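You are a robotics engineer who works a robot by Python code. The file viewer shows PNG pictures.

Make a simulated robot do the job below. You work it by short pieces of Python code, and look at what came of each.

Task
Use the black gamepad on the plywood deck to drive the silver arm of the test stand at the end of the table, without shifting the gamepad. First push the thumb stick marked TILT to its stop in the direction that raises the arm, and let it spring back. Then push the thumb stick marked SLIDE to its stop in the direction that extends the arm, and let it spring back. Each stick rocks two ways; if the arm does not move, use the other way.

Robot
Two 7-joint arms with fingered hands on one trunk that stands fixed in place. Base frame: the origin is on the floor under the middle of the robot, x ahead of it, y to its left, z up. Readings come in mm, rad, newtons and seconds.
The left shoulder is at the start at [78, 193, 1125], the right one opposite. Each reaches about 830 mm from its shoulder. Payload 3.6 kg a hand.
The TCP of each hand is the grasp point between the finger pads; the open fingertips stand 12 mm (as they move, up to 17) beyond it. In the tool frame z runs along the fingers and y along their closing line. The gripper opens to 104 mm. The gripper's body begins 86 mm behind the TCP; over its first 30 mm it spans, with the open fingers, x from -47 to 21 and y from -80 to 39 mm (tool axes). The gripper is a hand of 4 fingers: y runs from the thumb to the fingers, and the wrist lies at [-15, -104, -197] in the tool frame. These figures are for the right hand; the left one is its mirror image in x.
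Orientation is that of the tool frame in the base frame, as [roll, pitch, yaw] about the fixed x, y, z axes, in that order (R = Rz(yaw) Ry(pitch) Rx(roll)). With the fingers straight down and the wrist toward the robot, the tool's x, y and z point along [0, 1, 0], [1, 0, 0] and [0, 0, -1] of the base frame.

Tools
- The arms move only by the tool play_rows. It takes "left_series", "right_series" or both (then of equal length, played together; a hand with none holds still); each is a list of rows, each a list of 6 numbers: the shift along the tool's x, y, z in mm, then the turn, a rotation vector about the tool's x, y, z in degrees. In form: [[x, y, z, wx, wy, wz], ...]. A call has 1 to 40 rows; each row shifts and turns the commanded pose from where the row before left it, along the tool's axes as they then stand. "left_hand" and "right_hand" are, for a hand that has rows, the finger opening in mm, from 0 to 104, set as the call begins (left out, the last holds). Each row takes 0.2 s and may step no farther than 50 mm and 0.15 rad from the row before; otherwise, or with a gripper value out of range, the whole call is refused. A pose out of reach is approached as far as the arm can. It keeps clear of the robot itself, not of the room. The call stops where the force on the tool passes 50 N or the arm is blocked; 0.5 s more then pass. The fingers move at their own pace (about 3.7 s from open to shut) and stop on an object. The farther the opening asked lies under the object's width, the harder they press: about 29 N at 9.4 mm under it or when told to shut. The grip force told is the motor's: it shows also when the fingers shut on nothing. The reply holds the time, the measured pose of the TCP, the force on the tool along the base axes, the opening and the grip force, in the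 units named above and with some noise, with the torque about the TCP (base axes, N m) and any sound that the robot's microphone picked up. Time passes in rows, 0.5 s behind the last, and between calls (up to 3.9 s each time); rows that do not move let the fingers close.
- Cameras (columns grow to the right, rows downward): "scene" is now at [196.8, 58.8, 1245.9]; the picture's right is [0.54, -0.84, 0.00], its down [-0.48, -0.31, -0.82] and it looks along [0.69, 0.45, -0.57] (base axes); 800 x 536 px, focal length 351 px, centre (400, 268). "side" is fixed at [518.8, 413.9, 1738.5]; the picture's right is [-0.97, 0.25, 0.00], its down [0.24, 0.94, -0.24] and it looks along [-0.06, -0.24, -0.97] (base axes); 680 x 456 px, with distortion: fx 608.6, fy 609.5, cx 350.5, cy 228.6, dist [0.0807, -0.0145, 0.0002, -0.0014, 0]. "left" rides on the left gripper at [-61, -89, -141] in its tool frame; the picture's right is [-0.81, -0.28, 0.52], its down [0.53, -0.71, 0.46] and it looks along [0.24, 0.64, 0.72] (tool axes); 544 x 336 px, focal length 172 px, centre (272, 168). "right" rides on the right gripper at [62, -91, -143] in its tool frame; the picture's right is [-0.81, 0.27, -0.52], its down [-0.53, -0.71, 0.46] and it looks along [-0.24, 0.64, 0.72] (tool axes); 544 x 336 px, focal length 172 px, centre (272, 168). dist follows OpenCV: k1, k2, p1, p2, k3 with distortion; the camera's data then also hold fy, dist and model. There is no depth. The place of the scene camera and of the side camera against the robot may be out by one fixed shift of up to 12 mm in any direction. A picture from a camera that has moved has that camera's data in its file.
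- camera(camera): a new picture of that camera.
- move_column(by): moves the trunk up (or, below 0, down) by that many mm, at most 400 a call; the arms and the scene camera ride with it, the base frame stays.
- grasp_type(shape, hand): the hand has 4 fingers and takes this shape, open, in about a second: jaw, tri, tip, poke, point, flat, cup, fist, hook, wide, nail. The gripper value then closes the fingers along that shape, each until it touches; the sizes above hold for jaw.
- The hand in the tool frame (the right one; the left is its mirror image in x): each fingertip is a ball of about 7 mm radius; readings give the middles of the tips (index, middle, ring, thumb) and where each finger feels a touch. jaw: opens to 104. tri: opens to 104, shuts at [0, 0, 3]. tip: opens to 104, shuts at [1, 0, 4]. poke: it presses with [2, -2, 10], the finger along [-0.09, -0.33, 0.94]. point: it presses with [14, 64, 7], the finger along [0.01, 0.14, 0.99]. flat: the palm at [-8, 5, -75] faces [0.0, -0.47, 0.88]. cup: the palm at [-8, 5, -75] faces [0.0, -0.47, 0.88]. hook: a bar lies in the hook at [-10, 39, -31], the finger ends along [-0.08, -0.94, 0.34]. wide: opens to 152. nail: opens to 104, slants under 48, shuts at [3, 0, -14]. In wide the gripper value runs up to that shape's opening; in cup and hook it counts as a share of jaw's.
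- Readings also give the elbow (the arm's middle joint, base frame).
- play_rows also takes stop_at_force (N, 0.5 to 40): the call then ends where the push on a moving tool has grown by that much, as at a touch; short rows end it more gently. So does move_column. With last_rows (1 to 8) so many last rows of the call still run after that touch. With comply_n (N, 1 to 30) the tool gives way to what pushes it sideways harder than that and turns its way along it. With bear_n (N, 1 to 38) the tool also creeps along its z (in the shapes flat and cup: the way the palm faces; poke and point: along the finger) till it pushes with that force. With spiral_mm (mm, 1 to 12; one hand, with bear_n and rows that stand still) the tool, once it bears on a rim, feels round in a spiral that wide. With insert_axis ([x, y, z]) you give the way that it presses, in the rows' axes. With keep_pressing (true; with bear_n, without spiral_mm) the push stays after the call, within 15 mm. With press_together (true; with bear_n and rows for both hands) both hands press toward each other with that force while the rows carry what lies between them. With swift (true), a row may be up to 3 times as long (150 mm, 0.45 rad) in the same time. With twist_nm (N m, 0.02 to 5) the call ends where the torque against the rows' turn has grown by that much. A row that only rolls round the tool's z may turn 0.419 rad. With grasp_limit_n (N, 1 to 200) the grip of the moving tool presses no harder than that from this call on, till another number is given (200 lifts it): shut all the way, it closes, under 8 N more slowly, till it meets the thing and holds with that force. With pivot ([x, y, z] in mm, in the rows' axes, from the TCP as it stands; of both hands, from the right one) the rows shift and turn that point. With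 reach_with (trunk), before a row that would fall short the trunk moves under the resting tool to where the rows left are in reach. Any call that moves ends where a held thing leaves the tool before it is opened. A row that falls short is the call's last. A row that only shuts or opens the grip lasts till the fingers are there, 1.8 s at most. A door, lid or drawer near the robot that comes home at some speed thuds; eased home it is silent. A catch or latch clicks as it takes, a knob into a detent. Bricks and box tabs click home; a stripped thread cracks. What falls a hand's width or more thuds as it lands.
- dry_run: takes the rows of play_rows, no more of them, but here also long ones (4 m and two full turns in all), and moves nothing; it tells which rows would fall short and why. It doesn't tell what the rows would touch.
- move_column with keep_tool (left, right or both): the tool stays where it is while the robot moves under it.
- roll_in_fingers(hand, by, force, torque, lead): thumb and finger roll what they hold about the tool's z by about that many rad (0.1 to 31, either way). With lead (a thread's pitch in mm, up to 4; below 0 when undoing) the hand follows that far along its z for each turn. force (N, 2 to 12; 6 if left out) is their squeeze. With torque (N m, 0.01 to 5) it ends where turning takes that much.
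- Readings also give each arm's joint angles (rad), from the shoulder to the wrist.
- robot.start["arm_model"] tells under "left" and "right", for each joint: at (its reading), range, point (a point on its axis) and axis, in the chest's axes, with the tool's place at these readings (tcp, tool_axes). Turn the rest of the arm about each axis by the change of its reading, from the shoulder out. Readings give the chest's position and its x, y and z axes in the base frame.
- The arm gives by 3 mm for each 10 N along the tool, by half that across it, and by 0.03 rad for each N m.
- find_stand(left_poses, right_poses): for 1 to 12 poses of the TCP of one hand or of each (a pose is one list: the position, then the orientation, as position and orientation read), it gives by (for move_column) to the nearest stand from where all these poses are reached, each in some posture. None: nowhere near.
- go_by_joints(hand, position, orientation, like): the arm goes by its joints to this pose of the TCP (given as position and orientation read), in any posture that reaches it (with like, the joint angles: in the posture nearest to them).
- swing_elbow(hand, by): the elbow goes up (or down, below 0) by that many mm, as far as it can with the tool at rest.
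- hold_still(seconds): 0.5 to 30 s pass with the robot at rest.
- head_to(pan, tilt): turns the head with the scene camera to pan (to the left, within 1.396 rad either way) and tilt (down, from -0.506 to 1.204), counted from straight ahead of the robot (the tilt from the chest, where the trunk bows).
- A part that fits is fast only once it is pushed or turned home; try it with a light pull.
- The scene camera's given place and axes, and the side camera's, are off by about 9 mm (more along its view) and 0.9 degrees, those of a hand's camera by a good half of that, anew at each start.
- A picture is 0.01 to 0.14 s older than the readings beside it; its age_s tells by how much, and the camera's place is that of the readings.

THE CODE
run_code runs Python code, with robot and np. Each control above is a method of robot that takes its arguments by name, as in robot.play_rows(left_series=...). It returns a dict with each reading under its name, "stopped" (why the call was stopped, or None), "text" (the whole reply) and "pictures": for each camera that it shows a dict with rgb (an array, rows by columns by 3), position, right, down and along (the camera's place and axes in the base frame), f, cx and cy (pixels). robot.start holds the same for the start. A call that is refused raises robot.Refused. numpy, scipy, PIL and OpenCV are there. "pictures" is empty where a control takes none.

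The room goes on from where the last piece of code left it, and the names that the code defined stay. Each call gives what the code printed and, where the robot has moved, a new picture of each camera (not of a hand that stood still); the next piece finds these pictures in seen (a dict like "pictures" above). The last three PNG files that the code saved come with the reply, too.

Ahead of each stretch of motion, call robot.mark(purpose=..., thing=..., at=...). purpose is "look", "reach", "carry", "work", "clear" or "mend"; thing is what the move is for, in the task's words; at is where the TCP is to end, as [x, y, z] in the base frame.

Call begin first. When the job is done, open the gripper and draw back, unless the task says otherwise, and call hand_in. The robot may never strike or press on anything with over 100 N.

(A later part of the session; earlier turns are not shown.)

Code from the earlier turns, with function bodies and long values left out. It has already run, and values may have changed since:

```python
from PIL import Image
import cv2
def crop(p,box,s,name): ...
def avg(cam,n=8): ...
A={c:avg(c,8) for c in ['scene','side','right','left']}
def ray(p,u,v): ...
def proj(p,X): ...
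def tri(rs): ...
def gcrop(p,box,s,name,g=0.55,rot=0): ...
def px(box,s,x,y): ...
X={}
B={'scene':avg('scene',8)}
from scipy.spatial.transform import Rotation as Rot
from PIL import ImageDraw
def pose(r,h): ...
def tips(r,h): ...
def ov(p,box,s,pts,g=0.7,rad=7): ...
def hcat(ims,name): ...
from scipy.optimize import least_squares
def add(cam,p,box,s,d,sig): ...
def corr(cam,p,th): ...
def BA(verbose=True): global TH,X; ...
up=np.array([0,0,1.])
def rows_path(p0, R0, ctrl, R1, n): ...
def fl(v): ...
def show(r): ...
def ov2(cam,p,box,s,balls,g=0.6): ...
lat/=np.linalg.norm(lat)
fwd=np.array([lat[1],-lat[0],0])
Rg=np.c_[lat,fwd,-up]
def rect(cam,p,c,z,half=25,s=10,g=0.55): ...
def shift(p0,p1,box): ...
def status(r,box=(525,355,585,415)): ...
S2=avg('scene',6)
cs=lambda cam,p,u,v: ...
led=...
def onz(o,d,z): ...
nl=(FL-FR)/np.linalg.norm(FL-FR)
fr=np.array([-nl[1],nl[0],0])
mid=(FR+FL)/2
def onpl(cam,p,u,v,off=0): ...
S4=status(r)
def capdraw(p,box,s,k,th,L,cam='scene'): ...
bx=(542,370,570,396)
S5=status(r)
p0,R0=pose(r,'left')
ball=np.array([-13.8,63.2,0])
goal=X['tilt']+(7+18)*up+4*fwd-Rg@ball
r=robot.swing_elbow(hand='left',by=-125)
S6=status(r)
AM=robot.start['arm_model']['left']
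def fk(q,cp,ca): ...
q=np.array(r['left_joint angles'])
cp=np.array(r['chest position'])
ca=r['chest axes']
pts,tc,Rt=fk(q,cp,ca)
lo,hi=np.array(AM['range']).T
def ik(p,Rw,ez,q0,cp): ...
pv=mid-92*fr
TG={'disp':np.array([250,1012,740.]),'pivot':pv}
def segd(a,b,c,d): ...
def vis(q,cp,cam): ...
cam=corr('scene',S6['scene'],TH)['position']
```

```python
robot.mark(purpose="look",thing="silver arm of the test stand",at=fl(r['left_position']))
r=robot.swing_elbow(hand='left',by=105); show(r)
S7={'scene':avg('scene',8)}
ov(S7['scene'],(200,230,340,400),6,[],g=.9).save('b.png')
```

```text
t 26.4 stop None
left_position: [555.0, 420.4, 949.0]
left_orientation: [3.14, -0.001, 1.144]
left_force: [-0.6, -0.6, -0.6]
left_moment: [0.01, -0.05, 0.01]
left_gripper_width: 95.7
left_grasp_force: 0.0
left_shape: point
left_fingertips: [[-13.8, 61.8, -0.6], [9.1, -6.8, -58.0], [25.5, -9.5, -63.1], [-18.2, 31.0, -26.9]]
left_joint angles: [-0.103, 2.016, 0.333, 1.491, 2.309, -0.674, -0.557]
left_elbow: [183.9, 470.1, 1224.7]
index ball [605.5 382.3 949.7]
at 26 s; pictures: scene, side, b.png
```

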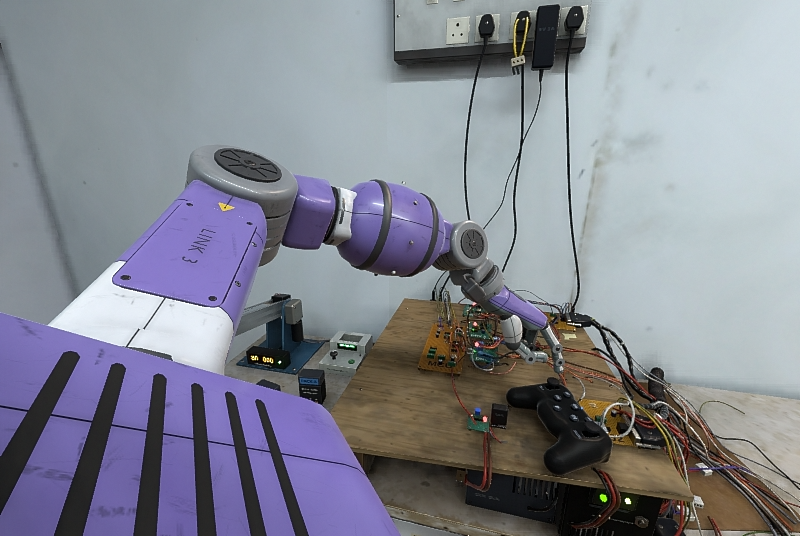

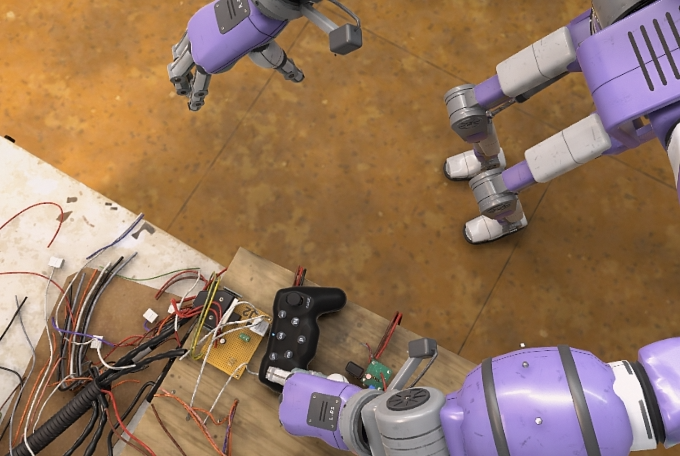

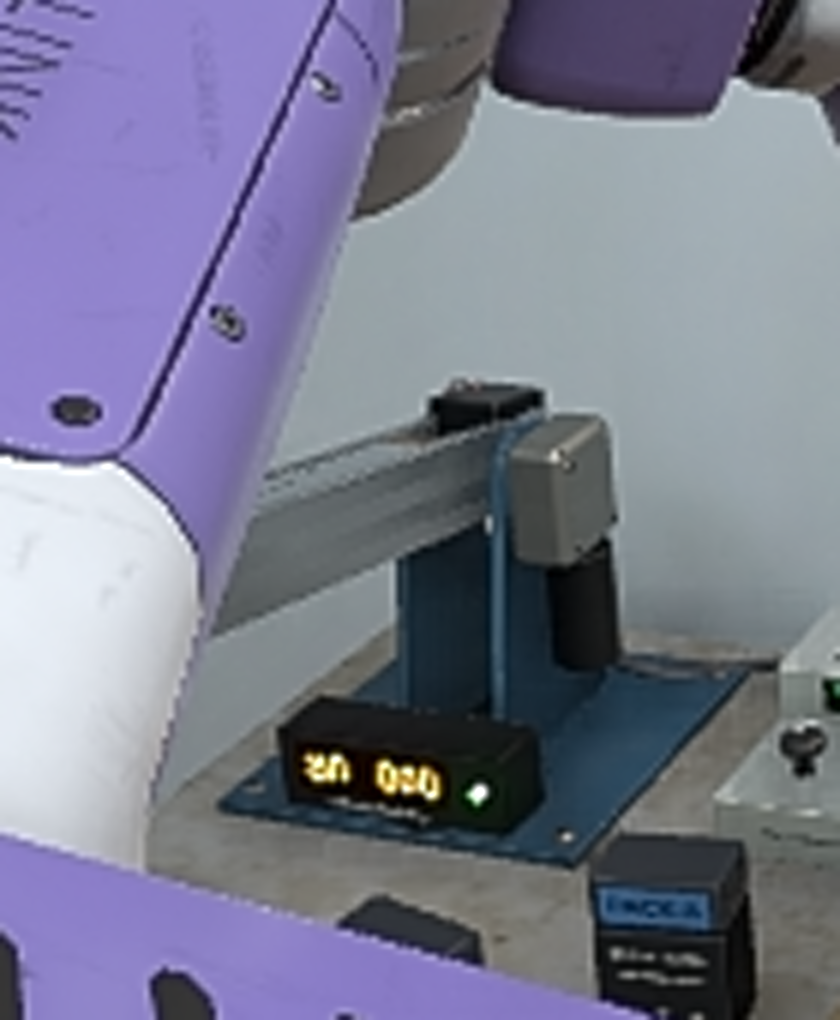

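```python
p=S7['scene']
a=onpl('scene',p,*px((200,230),6,222,634),off=-22);b=onpl('scene',p,*px((200,230),6,484,520),off=-22);print(a,b,np.degrees(np.arctan2(a[1]-b[1],a[0]-b[0])))
def rectd(cam,p,s=10):
    q=corr(cam,p,TH); a=p['avg']; c=led[0]
    us=np.linspace(95,-15,23); vs=np.linspace(18,-18,9)
    m=np.array([[proj(q,c+nl*u+up*v) for u in us] for v in vs],np.float32)-0.5
    from scipy.ndimage import zoom
    m=zoom(m,(36*s/9,110*s/23,1),order=1)
    return cv2.remap(a.astype(np.float32),m[...,0],m[...,1],cv2.INTER_CUBIC).clip(0,255).astype(np.uint8)
Image.fromarray(np.vstack([rectd(c,p_,7) for c,p_ in(('scene',A['scene']),('left',A['left']),('scene',B['scene']),('scene',S7['scene']))])).save('a.png')
def nn(p,box,s): return Image.fromarray(p['rgb']).crop(box).resize(((box[2]-box[0])*s,(box[3]-box[1])*s),Image.NEAREST)
hcat([nn(B['scene'],(247,351,277,369),22),nn(S7['scene'],(247,351,277,369),22)],'b.png')
print(B['scene']['position'],S7['scene']['position'])
```

```text
[123. 878.] [-50. 846.] 10.479616987762203
[ 163.9  101.4 1280.8] [ 164.   101.1 1280.6]
at 26 s; pictures: a.png, b.png
```

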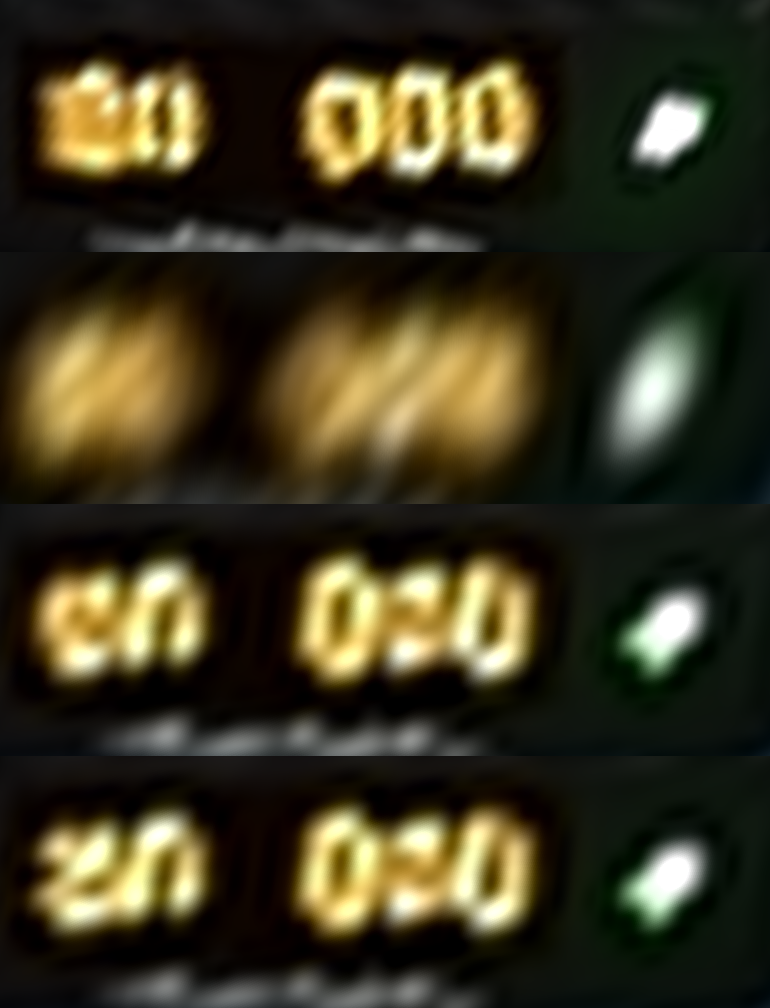

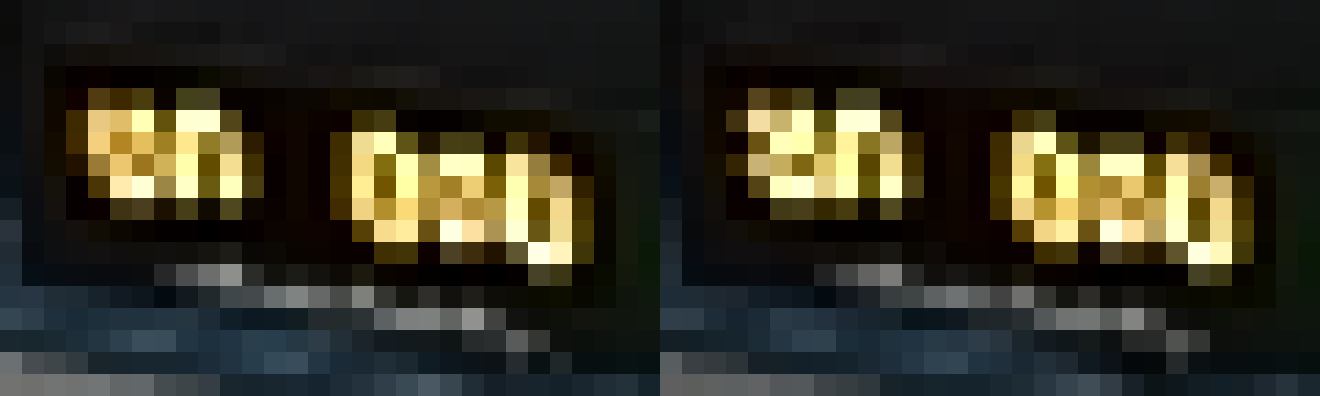

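```python
np.set_printoptions(linewidth=200,suppress=True)
g0=B['scene']['avg'][353:362,248:261,1]; g1=S7['scene']['avg'][353:362,248:261,1]
print(g0.round().astype(int));print(g1.round().astype(int));print((g1-g0).round().astype(int))
for nm,p_ in(('before',B['scene']),('after',S7['scene'])):
    g=p_['avg'][...,1]; print(nm,'first pair per digit',g[354:361,249:260].sum()/2,'zeros per digit',g[356:364,261:275].sum()/3)
hcat([nn(A['scene'],(14,296,64,312),20)],'a.png')
ov(B['scene'],(255,232,285,256),24,[],g=1.5).save('b.png')
```

```text
[[ 18  13  16  16  18  19  21  23  24  27  28  25  20]
 [ 19   5   0   0   0   0   2   4  11  14  18  18  19]
 [ 19   8   1  59  40  60   3  64  63   2   1   4   7]
 [ 19   8  42 200 189 255  82 255 255  69   0   4   6]
 [ 17  10  42 207 134 191 129 232 124 155  28   0   5]
 [ 16  12  17 123 199 118 178 255  76 222  47   0   6]
 [ 14  17   0  53 235 255 134 255  90 255  62   0   6]
 [ 13  17   0   0  51  62  17  62  10  71   6   2   6]
 [ 14  15  16  13   7   3   0   0   0   0   0   4   4]]
[[ 17  10  14  13  16  16  18  20  21  23  26  25  19]
 [ 17   5   0   2   0   0   3   2   8  12  16  16  16]
 [ 18   6   5  68  36  61   4  63  63   2   0   4   7]
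 [ 16   8  50 221 179 255  81 255 255  71   0   3   5]
 [ 14   9   0  82 255 255 127 244 118 166  32   0   6]
 [ 14  13  36 178 173 102 198 255  70 222  47   0   6]
 [ 12  14   0  67 254 255 209 255  87 255  66   0   6]
 [ 12  14   1   1  57  62  40  60   9  74   7   3   5]
 [ 10  13  14  11   7   5   0   0   0   0   1   4   5]]
[[  -1   -3   -2   -2   -2   -2   -3   -3   -4   -4   -2    0    0]
 [  -3    0    0    1    0    0    0   -2   -3   -2   -1   -1   -2]
 [  -2   -2    4   10   -4    1    0   -1    0    0   -1   -1    1]
 [  -3    0    9   21  -10    0   -1    0    0    2    0    0    0]
 [  -2   -1  -42 -125  121   64   -2   12   -6   11    4    0    0]
 [  -2    1   20   55  -26  -16   20    0   -6    0    1    0    0]
 [  -2   -4    0   14   18    0   75    0   -3    0    4    0    0]
 [  -1   -2    1    1    6   -1   22   -2   -1    3    1    1    0]
 [  -4   -2   -2   -2    0    2    0    0    0    0    1    0    1]]
before first pair per digit 2944.3125 zeros per digit 3126.3333333333335
after first pair per digit 3062.6875 zeros per digit 3130.5833333333335
at 26 s; pictures: a.png, b.png
```

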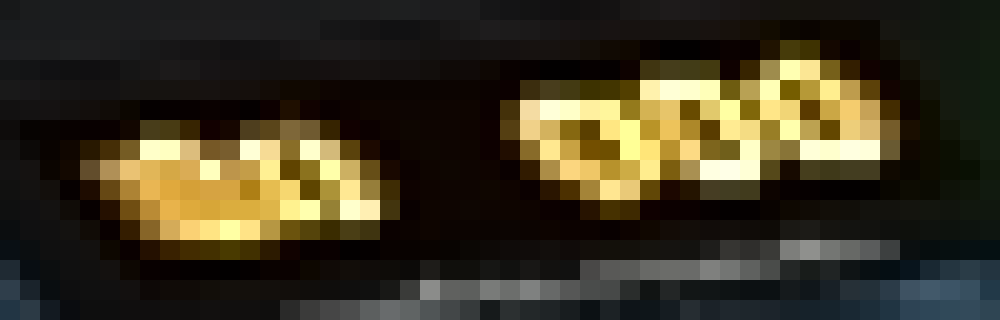

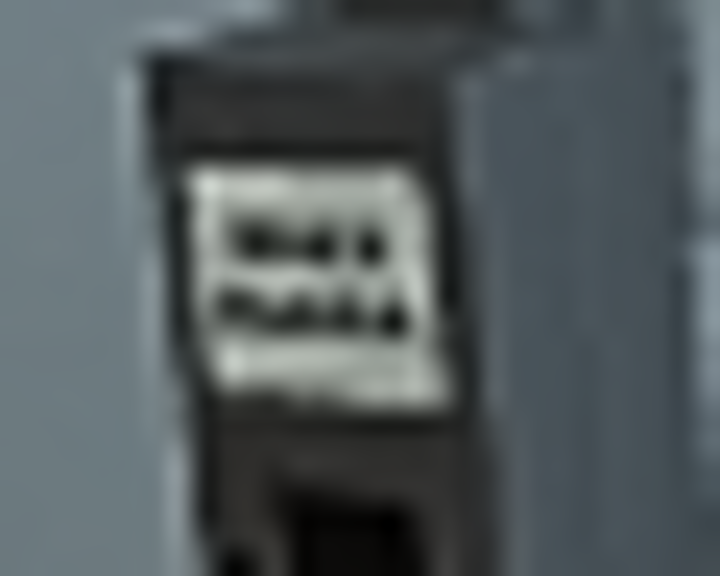

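```python
from PIL import ImageFont
from scipy.ndimage import gaussian_filter,map_coordinates
fonts={}
for n in('DejaVuSans-Bold.ttf','DejaVuSans.ttf','DejaVuSansMono-Bold.ttf','LiberationSans-Bold.ttf'):
    try: fonts[n]=ImageFont.truetype(n,80)
    except Exception as e: pass
try: fonts['default']=ImageFont.load_default(80)
except Exception as e: print(e)
print(list(fonts))
def glyphs(f,sw):
    G={}
    for ch in '0123456789':
        im=Image.new('L',(140,140)); ImageDraw.Draw(im).text((70,70),ch,font=f,fill=255,anchor='mm',stroke_width=sw); G[ch]=gaussian_filter(np.array(im)/255.,2.0)
    return G
yy,xx=np.mgrid[353:365,247:277]+0.5
def rend(G,txt,z):
    x0,y0,a,b,c,d,pitch,gap,gain,bl=z
    u=a*(xx-x0)+b*(yy-y0); v=c*(xx-x0)+d*(yy-y0)
    im=sum(map_coordinates(G[ch],[v+70,u-o+70],order=1) for ch,o in zip(txt,[0,pitch,gap,gap+pitch,gap+2*pitch]))
    im=gaussian_filter(im,abs(bl))*gain
    return 255*np.clip(im,1e-4,1)**(1/2.2)
obs=[B['scene']['avg'][353:365,247:277,1],S7['scene']['avg'][353:365,247:277,1]]
rng=np.random.default_rng(0)
for n,f in fonts.items():
  for sw in((0,2) if n=='default' else (0,)):
    G=glyphs(f,sw); out=[]
    for t0,t1 in(('0','8'),('9','1'),('9','2'),('8','0'),('9','8')):
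        best=1e9
        for it in range(8):
            z0=np.array([253,358,15,-2.5,-2,14,56,175,1.5,.4])*(1+np.r_[0,0,rng.normal(0,.05,8)])+np.r_[rng.normal(0,.3,2),np.zeros(8)]; z0[6]=z0[2]*3.7; z0[7]=z0[2]*11.3
            s=least_squares(lambda z:np.r_[(rend(G,t0+'0000',z)-obs[0]).ravel(),(rend(G,t1+'0000',z)-obs[1]).ravel()],z0,max_nfev=30,x_scale=[.3,.3,1,1,.3,1,2,4,.3,.05])
            best=min(best,np.sqrt(np.mean(s.fun**2)))
        out.append((t0+'0->'+t1+'0',round(float(best),1)))
    print(n,sw,out)
```

```text
['default']
default 0 [('00->80', 24.8), ('90->10', 29.5), ('90->20', 26.6), ('80->00', 27.1), ('90->80', 25.3)]
default 2 [('00->80', 23.7), ('90->10', 29.0), ('90->20', 25.9), ('80->00', 26.2), ('90->80', 24.1)]
at 26 s; pictures: none, as the robot has not moved
```

```python
robot.mark(purpose="look",thing="silver arm of the test stand",at=fl(r['left_position']))
r=robot.head_to(pan=0.574,tilt=0.607)
S8={'scene':avg('scene',8)}
print(S8['scene']['position'])
Image.fromarray(np.vstack([np.array(nn(p_,(10,292,76,316),16)) for p_ in(A['scene'],S8['scene'])])).save('a.png')
Image.fromarray(np.vstack([rectd('scene',p_,7) for p_ in(A['scene'],S8['scene'])])).save('b.png')
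```

```text
[ 196.7   59.  1245.7]
at 28 s; pictures: scene, side, a.png, b.png
```

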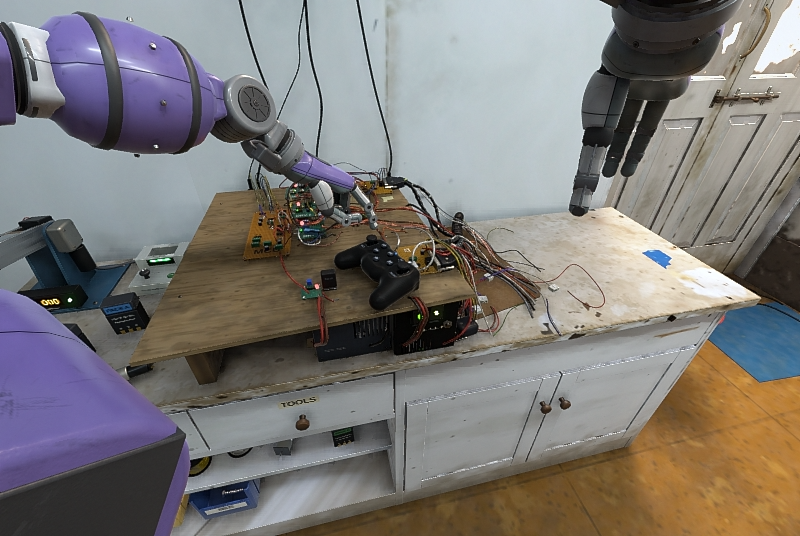

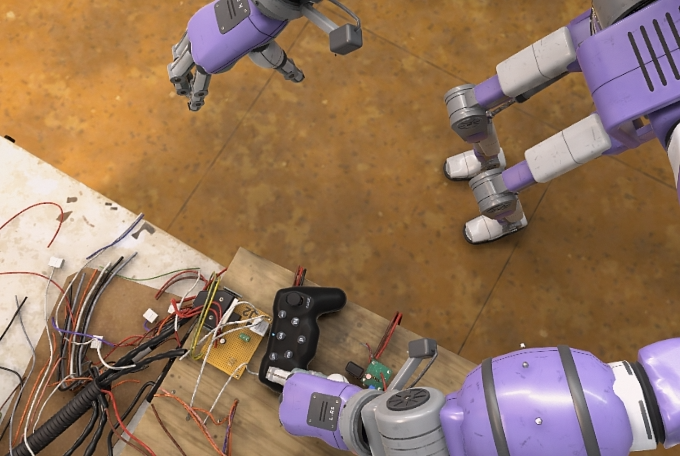

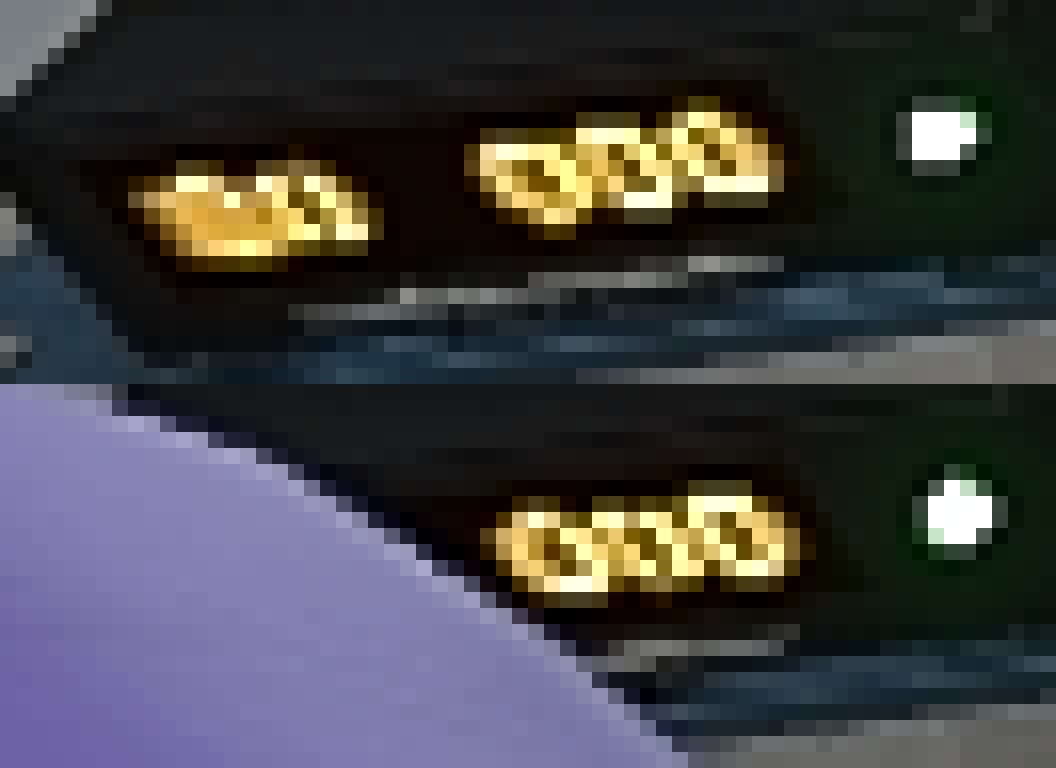

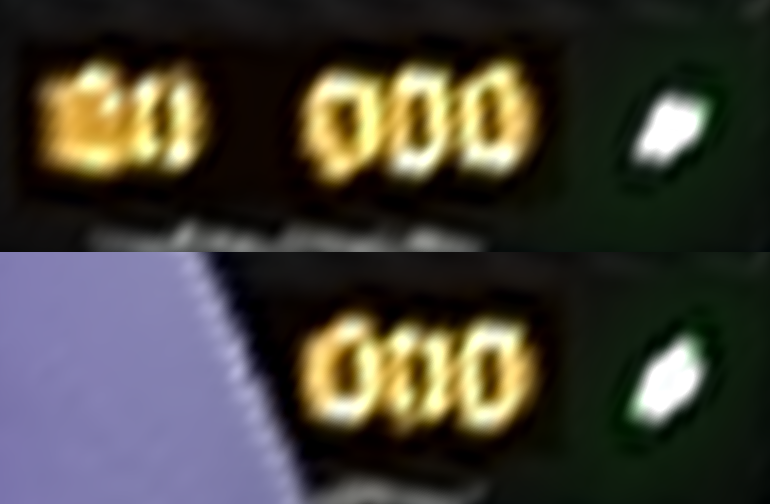

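```python
robot.mark(purpose="look",thing="silver arm of the test stand",at=fl(r['left_position']))
r=robot.head_to(pan=0.63,tilt=0.22)
S9={'scene':avg('scene',8)}
u=proj(corr('scene',S9['scene'],TH),led[0]).astype(int); print(u)
nn(S9['scene'],(u[0]-60,u[1]-20,u[0]+10,u[1]+20),16).save('a.png')
Image.fromarray(np.vstack([rectd('scene',p_,7) for p_ in(A['scene'],S9['scene'])])).save('b.png')
```

```text
[ 68 457]
at 29 s; pictures: scene, side, a.png, b.png
```

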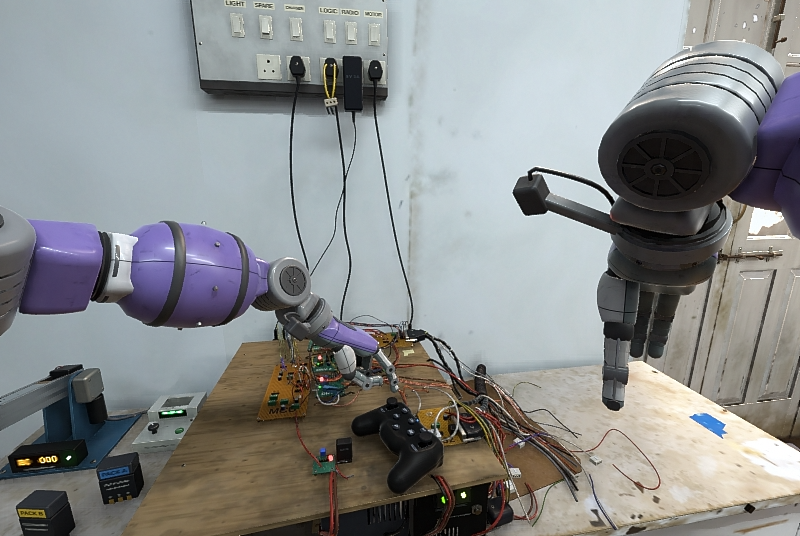

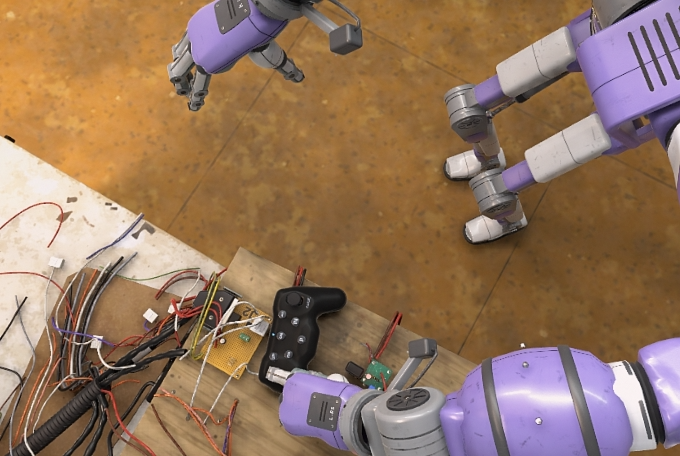

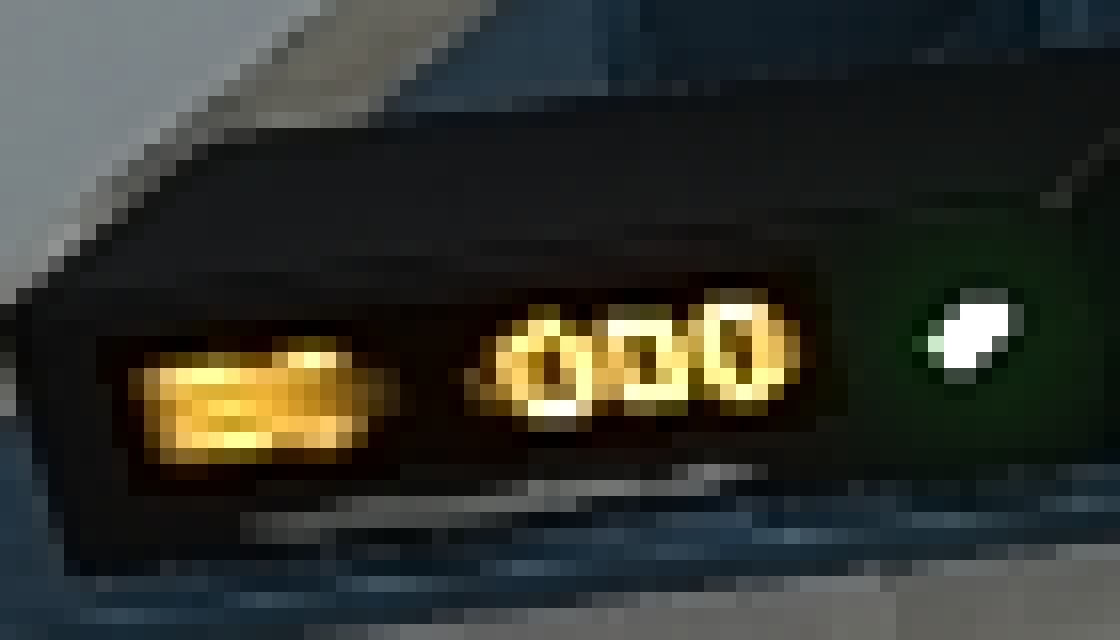

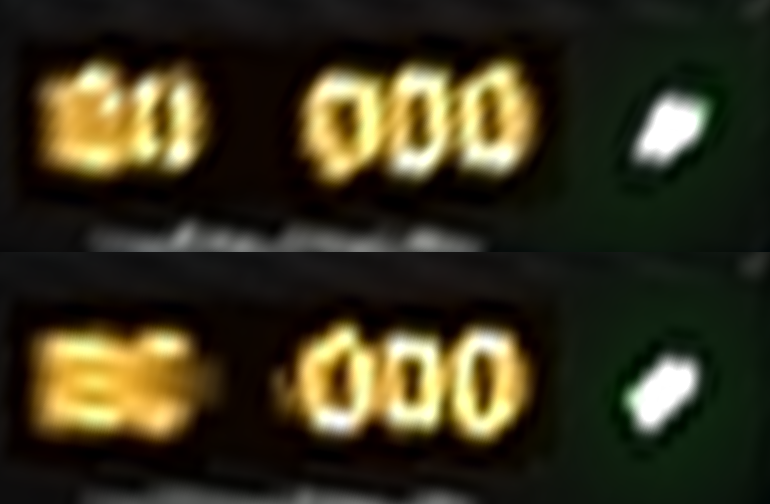

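```python
p0,R0=pose(r,'left'); ball=np.array([-13.8,63.0,0])
touch=X['slide']+7*up+1.5*fwd-Rg@ball
robot.mark(purpose="reach",thing="thumb stick marked SLIDE",at=fl(touch))
r=robot.play_rows(left_series=rows_path(p0,R0,[touch+28*up+15*lat,touch+20*up,touch+4*up],Rg,9)); show(r)
p0,R0=pose(r,'left'); d=R0.T@(touch-p0); print(d)
r=robot.play_rows(left_series=[[float(d[0]/2),float(d[1]/2),1.0,0,0,0]]*2+[[0,0,0.5,0,0,0]]*12,stop_at_force=1.6); show(r)
def status2(r):
    S={c:avg(c,6) for c in ['scene','side']}
    tb=tips(r,'left')[0]; print('ball-slide',(Rg.T@(tb-X['slide'])).round(1),'pad shift px (side)',shift(A['side'],S['side'],(256,345,300,400)))
    hcat([ov2('scene',S['scene'],(400,410,450,460),14,[]),ov(S['scene'],(0,360,110,490),6,[],g=.9)],'a.png'); return S
S10=status2(r)
```

```text
t 30.9 stop None
left_position: [509.6, 330.9, 938.0]
left_orientation: [-3.141, -0.001, 1.144]
left_force: [-0.1, 0.1, -0.5]
left_moment: [-0.02, 0.01, -0.01]
left_gripper_width: 95.7
left_grasp_force: 0.1
left_shape: point
left_fingertips: [[-13.8, 61.8, -0.6], [9.1, -6.8, -58.0], [25.5, -9.5, -63.1], [-18.2, 31.0, -26.9]]
left_joint angles: [0.133, 2.161, 0.042, 1.911, 2.11, -0.386, -0.157]
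left_elbow: [173.1, 451.7, 1273.2]
left joints allow a turn about the tool's z of: [2.967, -0.175]
index ball [560.1 292.8 938.5]
[0.89730066 0.53252533 4.30952061]
t 33.7 stop stopped in row 11 (left hand): the force on the tool changed by as much as was asked; the commanded pose now lies on the row's line, as far along as the tool got
left_position: [509.4, 331.1, 933.7]
left_orientation: [3.139, -0.002, 1.144]
left_force: [-0.3, -1.0, 1.4]
left_moment: [-0.04, -0.1, -0.02]
left_gripper_width: 0.0
left_grasp_force: 0.1
left_shape: point
left_fingertips: [[-14.6, 64.4, 0.0], [9.1, -6.8, -58.0], [25.5, -9.5, -63.1], [-18.2, 31.0, -26.9]]
left_touch: [[-13.7, 63.8, 5.8], -, -, -]
left_joint angles: [0.117, 2.157, 0.047, 1.908, 2.105, -0.375, -0.155]
left_elbow: [175.5, 453.1, 1271.1]
left joints allow a turn about the tool's z of: [2.967, -0.175]
stopped in row 11 (left hand): the force on the tool changed by as much as was asked; the commanded pose now lies on the row's line, as far along as the tool got
index ball [562.  291.2 933.8]
ball-slide [-1.7  2.1 -7.1] pad shift px (side) (array([-0.01, -0.01]), 0.994)
at 34 s; pictures: scene, left, side, a.png
```

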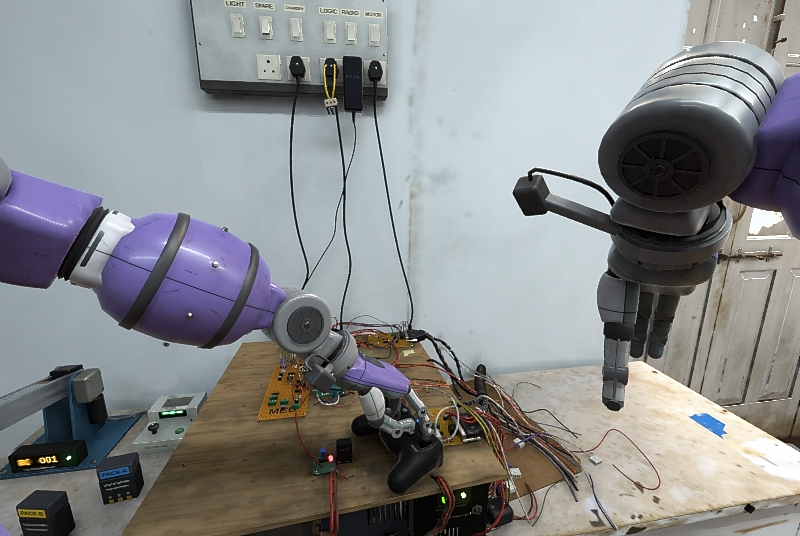

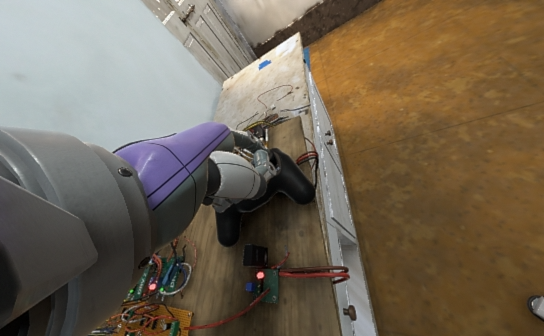

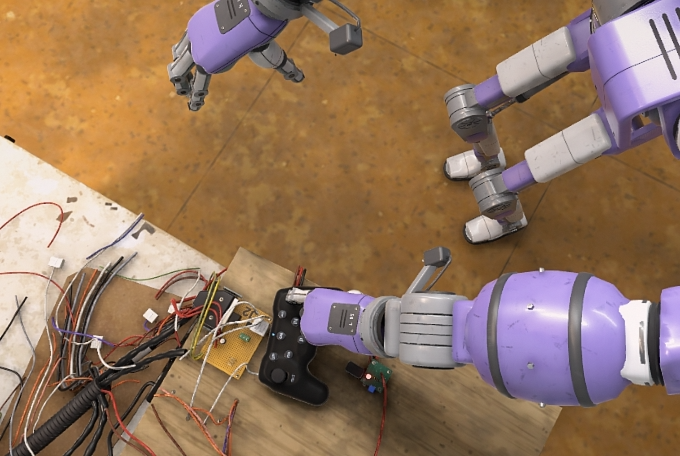

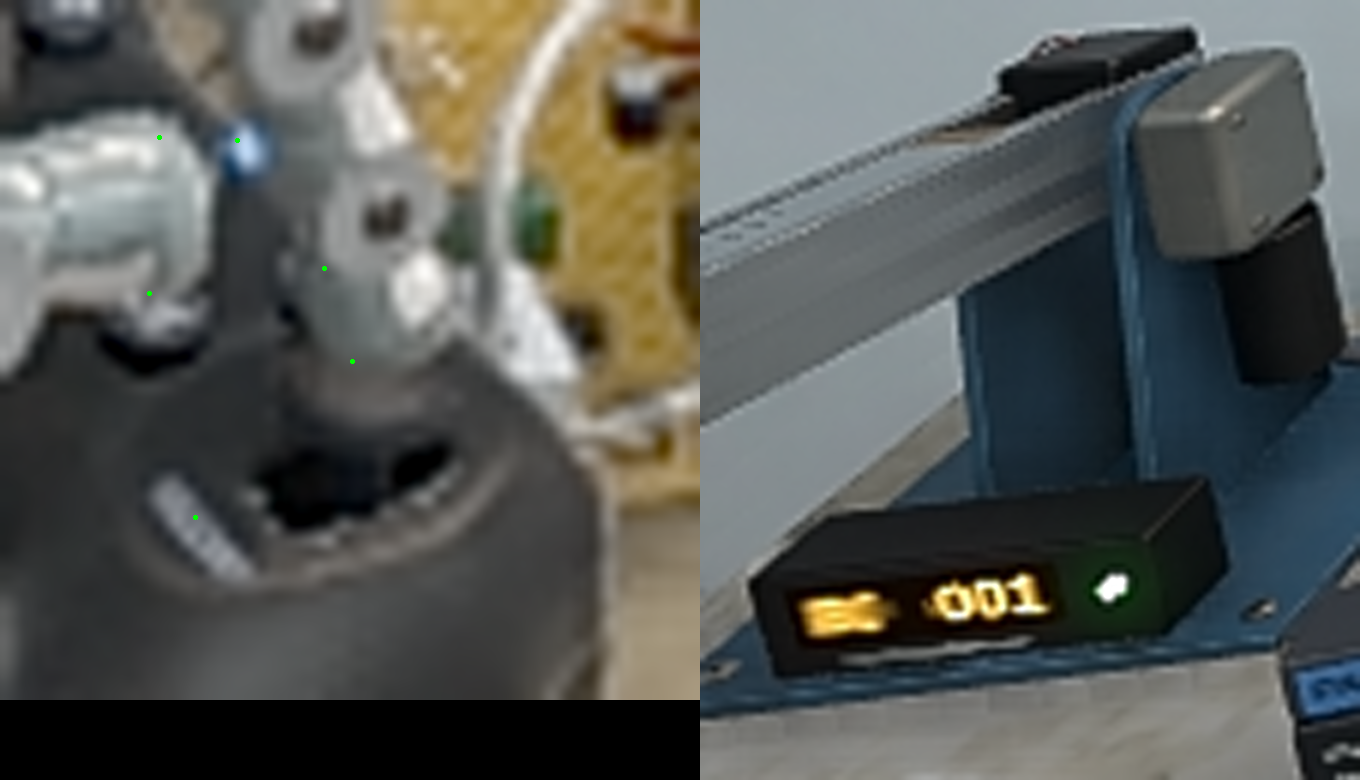

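```python
p0,R0=pose(r,'left')
robot.mark(purpose="work",thing="thumb stick marked SLIDE",at=fl(p0+12*fwd-3*up))
ys=np.linspace(0,12,16); zs=3.2*(ys/12)**2
r=robot.play_rows(left_series=[[0,float(a),float(b),0,0,0] for a,b in zip(np.diff(ys),np.diff(zs))]+[[0]*6]*5,bear_n=4,keep_pressing=True); show(r)
S11=status2(r)
bx2=(408,420,444,454)
hcat([capdraw(S9['scene'],bx2,14,'slide',0,17),capdraw(S11['scene'],bx2,14,'slide',25,17),ov(S11['scene'],bx2,14,[],g=.5)],'b.png')
```

```text
t 38.4 stop None
left_position: [521.2, 325.2, 929.4]
left_orientation: [3.137, 0.0, 1.143]
left_force: [-0.5, 0.0, 1.8]
left_mean force: [-0.64, 0.34, 3.64]
left_still pressing with: 4
left_moment: [-0.07, -0.12, -0.06]
left_gripper_width: 0.0
left_grasp_force: 0.1
left_shape: point
left_fingertips: [[-14.4, 64.5, -0.8], [9.1, -6.8, -58.0], [25.5, -9.5, -63.1], [-18.2, 31.0, -26.9]]
left_touch: [[-14.2, 63.4, 4.7], -, -, -]
left_joint angles: [0.045, 2.175, 0.099, 1.876, 2.11, -0.36, -0.148]
left_elbow: [186.9, 449.4, 1268.3]
left joints allow a turn about the tool's z of: [2.793, -0.175]
heard: thud
index ball [573.9 285.3 930.5]
ball-slide [-2.  15.4 -3.8] pad shift px (side) (array([-0., -0.]), 0.984)
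at 39 s; pictures: scene, left, side, a.png, b.png
```

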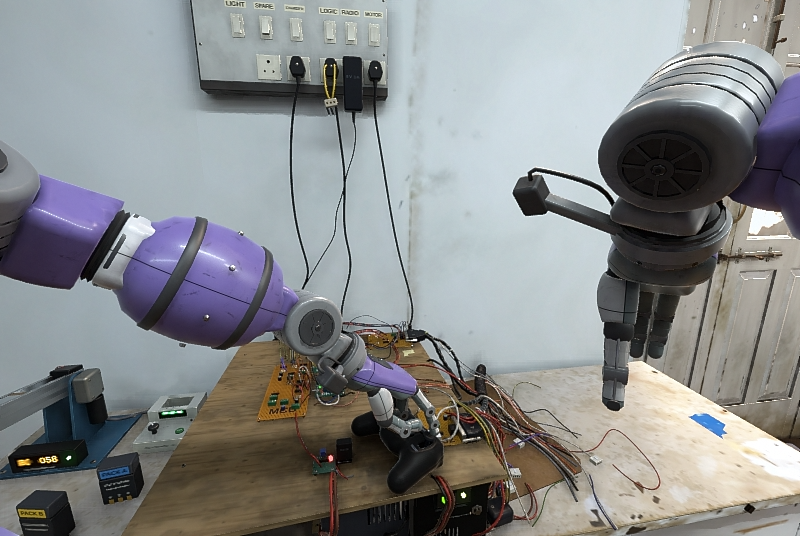

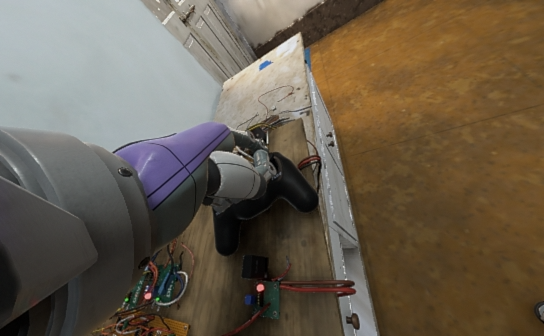

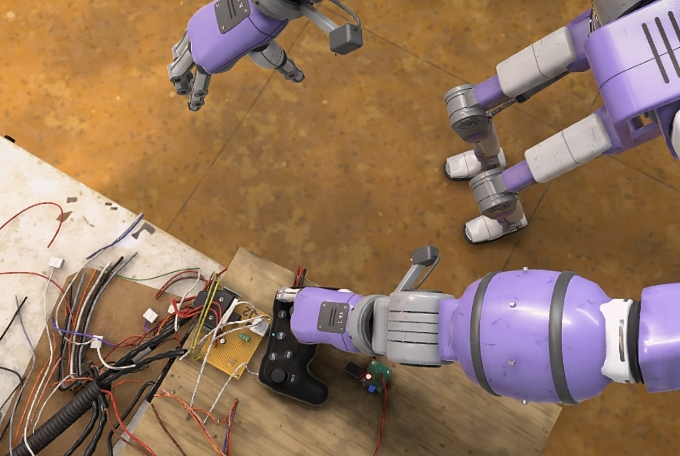

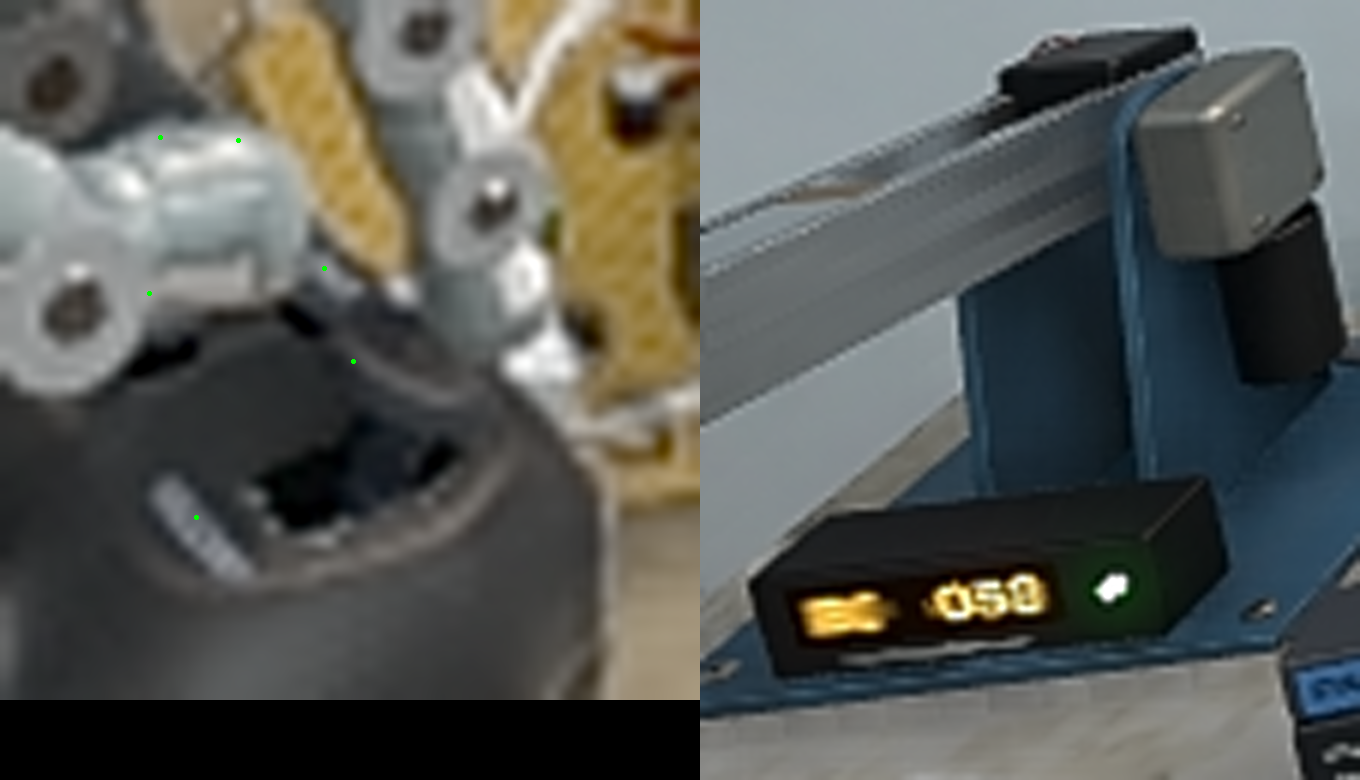

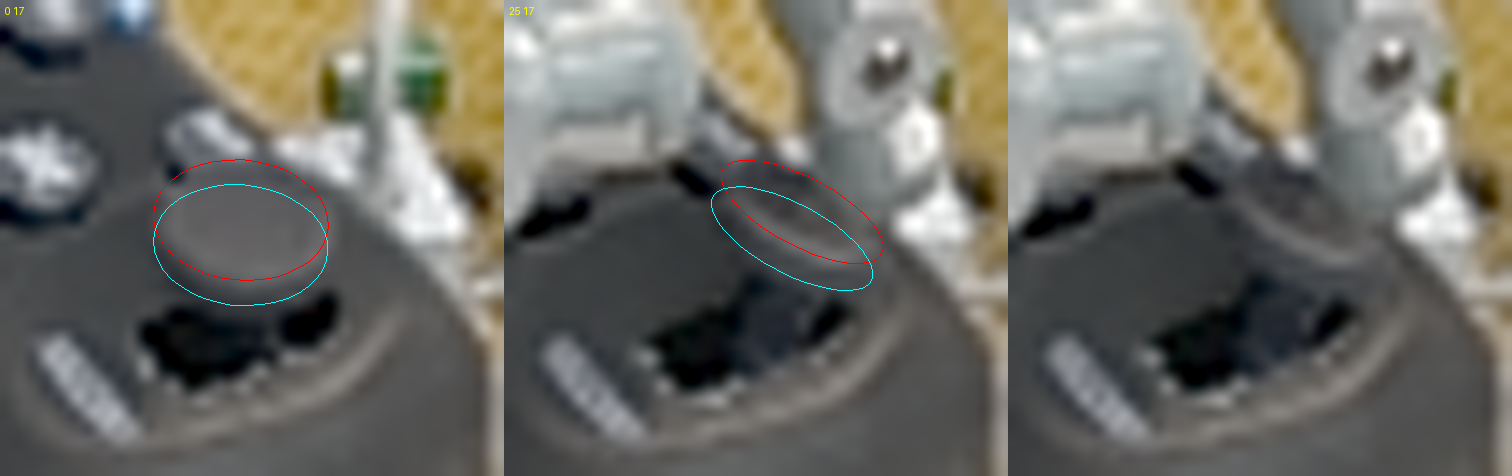

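```python
S12=avg('scene',2); ov(S12,(0,430,100,485),8,[],g=.9).save('c.png')
p0,R0=pose(r,'left')
goal=p0+140*up+np.array([-90,40,0])
rows=rows_path(p0,R0,[p0+40*up,p0+110*up,goal],R0,11)
dr=robot.dry_run(left_series=rows)['text']; print(dr)
if dr.startswith('every row'):
    robot.mark(purpose="clear",thing="thumb stick marked SLIDE",at=fl(goal))
    r=robot.play_rows(left_series=rows,left_hand=104); show(r)
    r=robot.grasp_type(shape='jaw',hand='left'); show(r)
    S13=status2(r)
    hcat([ov(A['side'],(245,275,355,415),6,[],g=.55),ov(S13['side'],(245,275,355,415),6,[],g=.55)],'b.png')
```

```text
every row is in reach
left fingertips at the last pose, as now bent (base frame): [[484.0, 327.0, 1067.0], [430.0, 378.0, 1125.0], [434.0, 392.0, 1130.0], [453.0, 337.0, 1094.0]]
t 44.0 stop None
left_position: [431.8, 366.6, 1065.4]
left_orientation: [3.139, -0.002, 1.145]
left_force: [0.2, 0.2, 0.8]
left_moment: [-0.03, -0.03, 0.04]
left_gripper_width: 95.9
left_grasp_force: 0.0
left_shape: point
left_fingertips: [[-13.9, 63.2, 0.1], [9.1, -6.8, -58.0], [25.5, -9.5, -63.1], [-18.2, 31.0, -26.9]]
left_joint angles: [0.869, 2.094, -0.25, 1.991, 2.215, -0.843, -0.244]
left_elbow: [56.5, 465.7, 1276.4]
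left joints allow a turn about the tool's z of: [2.793, -3.142]
index ball [ 483.6  327.8 1065.4]
t 44.9 stop None
left_position: [432.1, 366.7, 1065.2]
left_orientation: [3.141, -0.002, 1.145]
left_force: [0.0, -0.1, 0.5]
left_moment: [0.04, 0.01, -0.01]
left_gripper_width: 91.4
left_grasp_force: 0.1
left_shape: jaw
left_fingertips: [[-5.6, 58.0, 3.0], [11.1, 50.7, 3.9], [26.6, 52.9, 0.7], [-1.9, -53.8, 2.4]]
left_joint angles: [0.866, 2.094, -0.248, 1.99, 2.215, -0.843, -0.244]
left_elbow: [56.5, 465.7, 1276.4]
index ball [ 482.6  337.6 1062.2]
ball-slide [   7.9  -89.4 -135.5] pad shift px (side) (array([-0.02,  0.01]), 0.999)
at 45 s; pictures: scene, left, side, c.png, a.png, b.png
```

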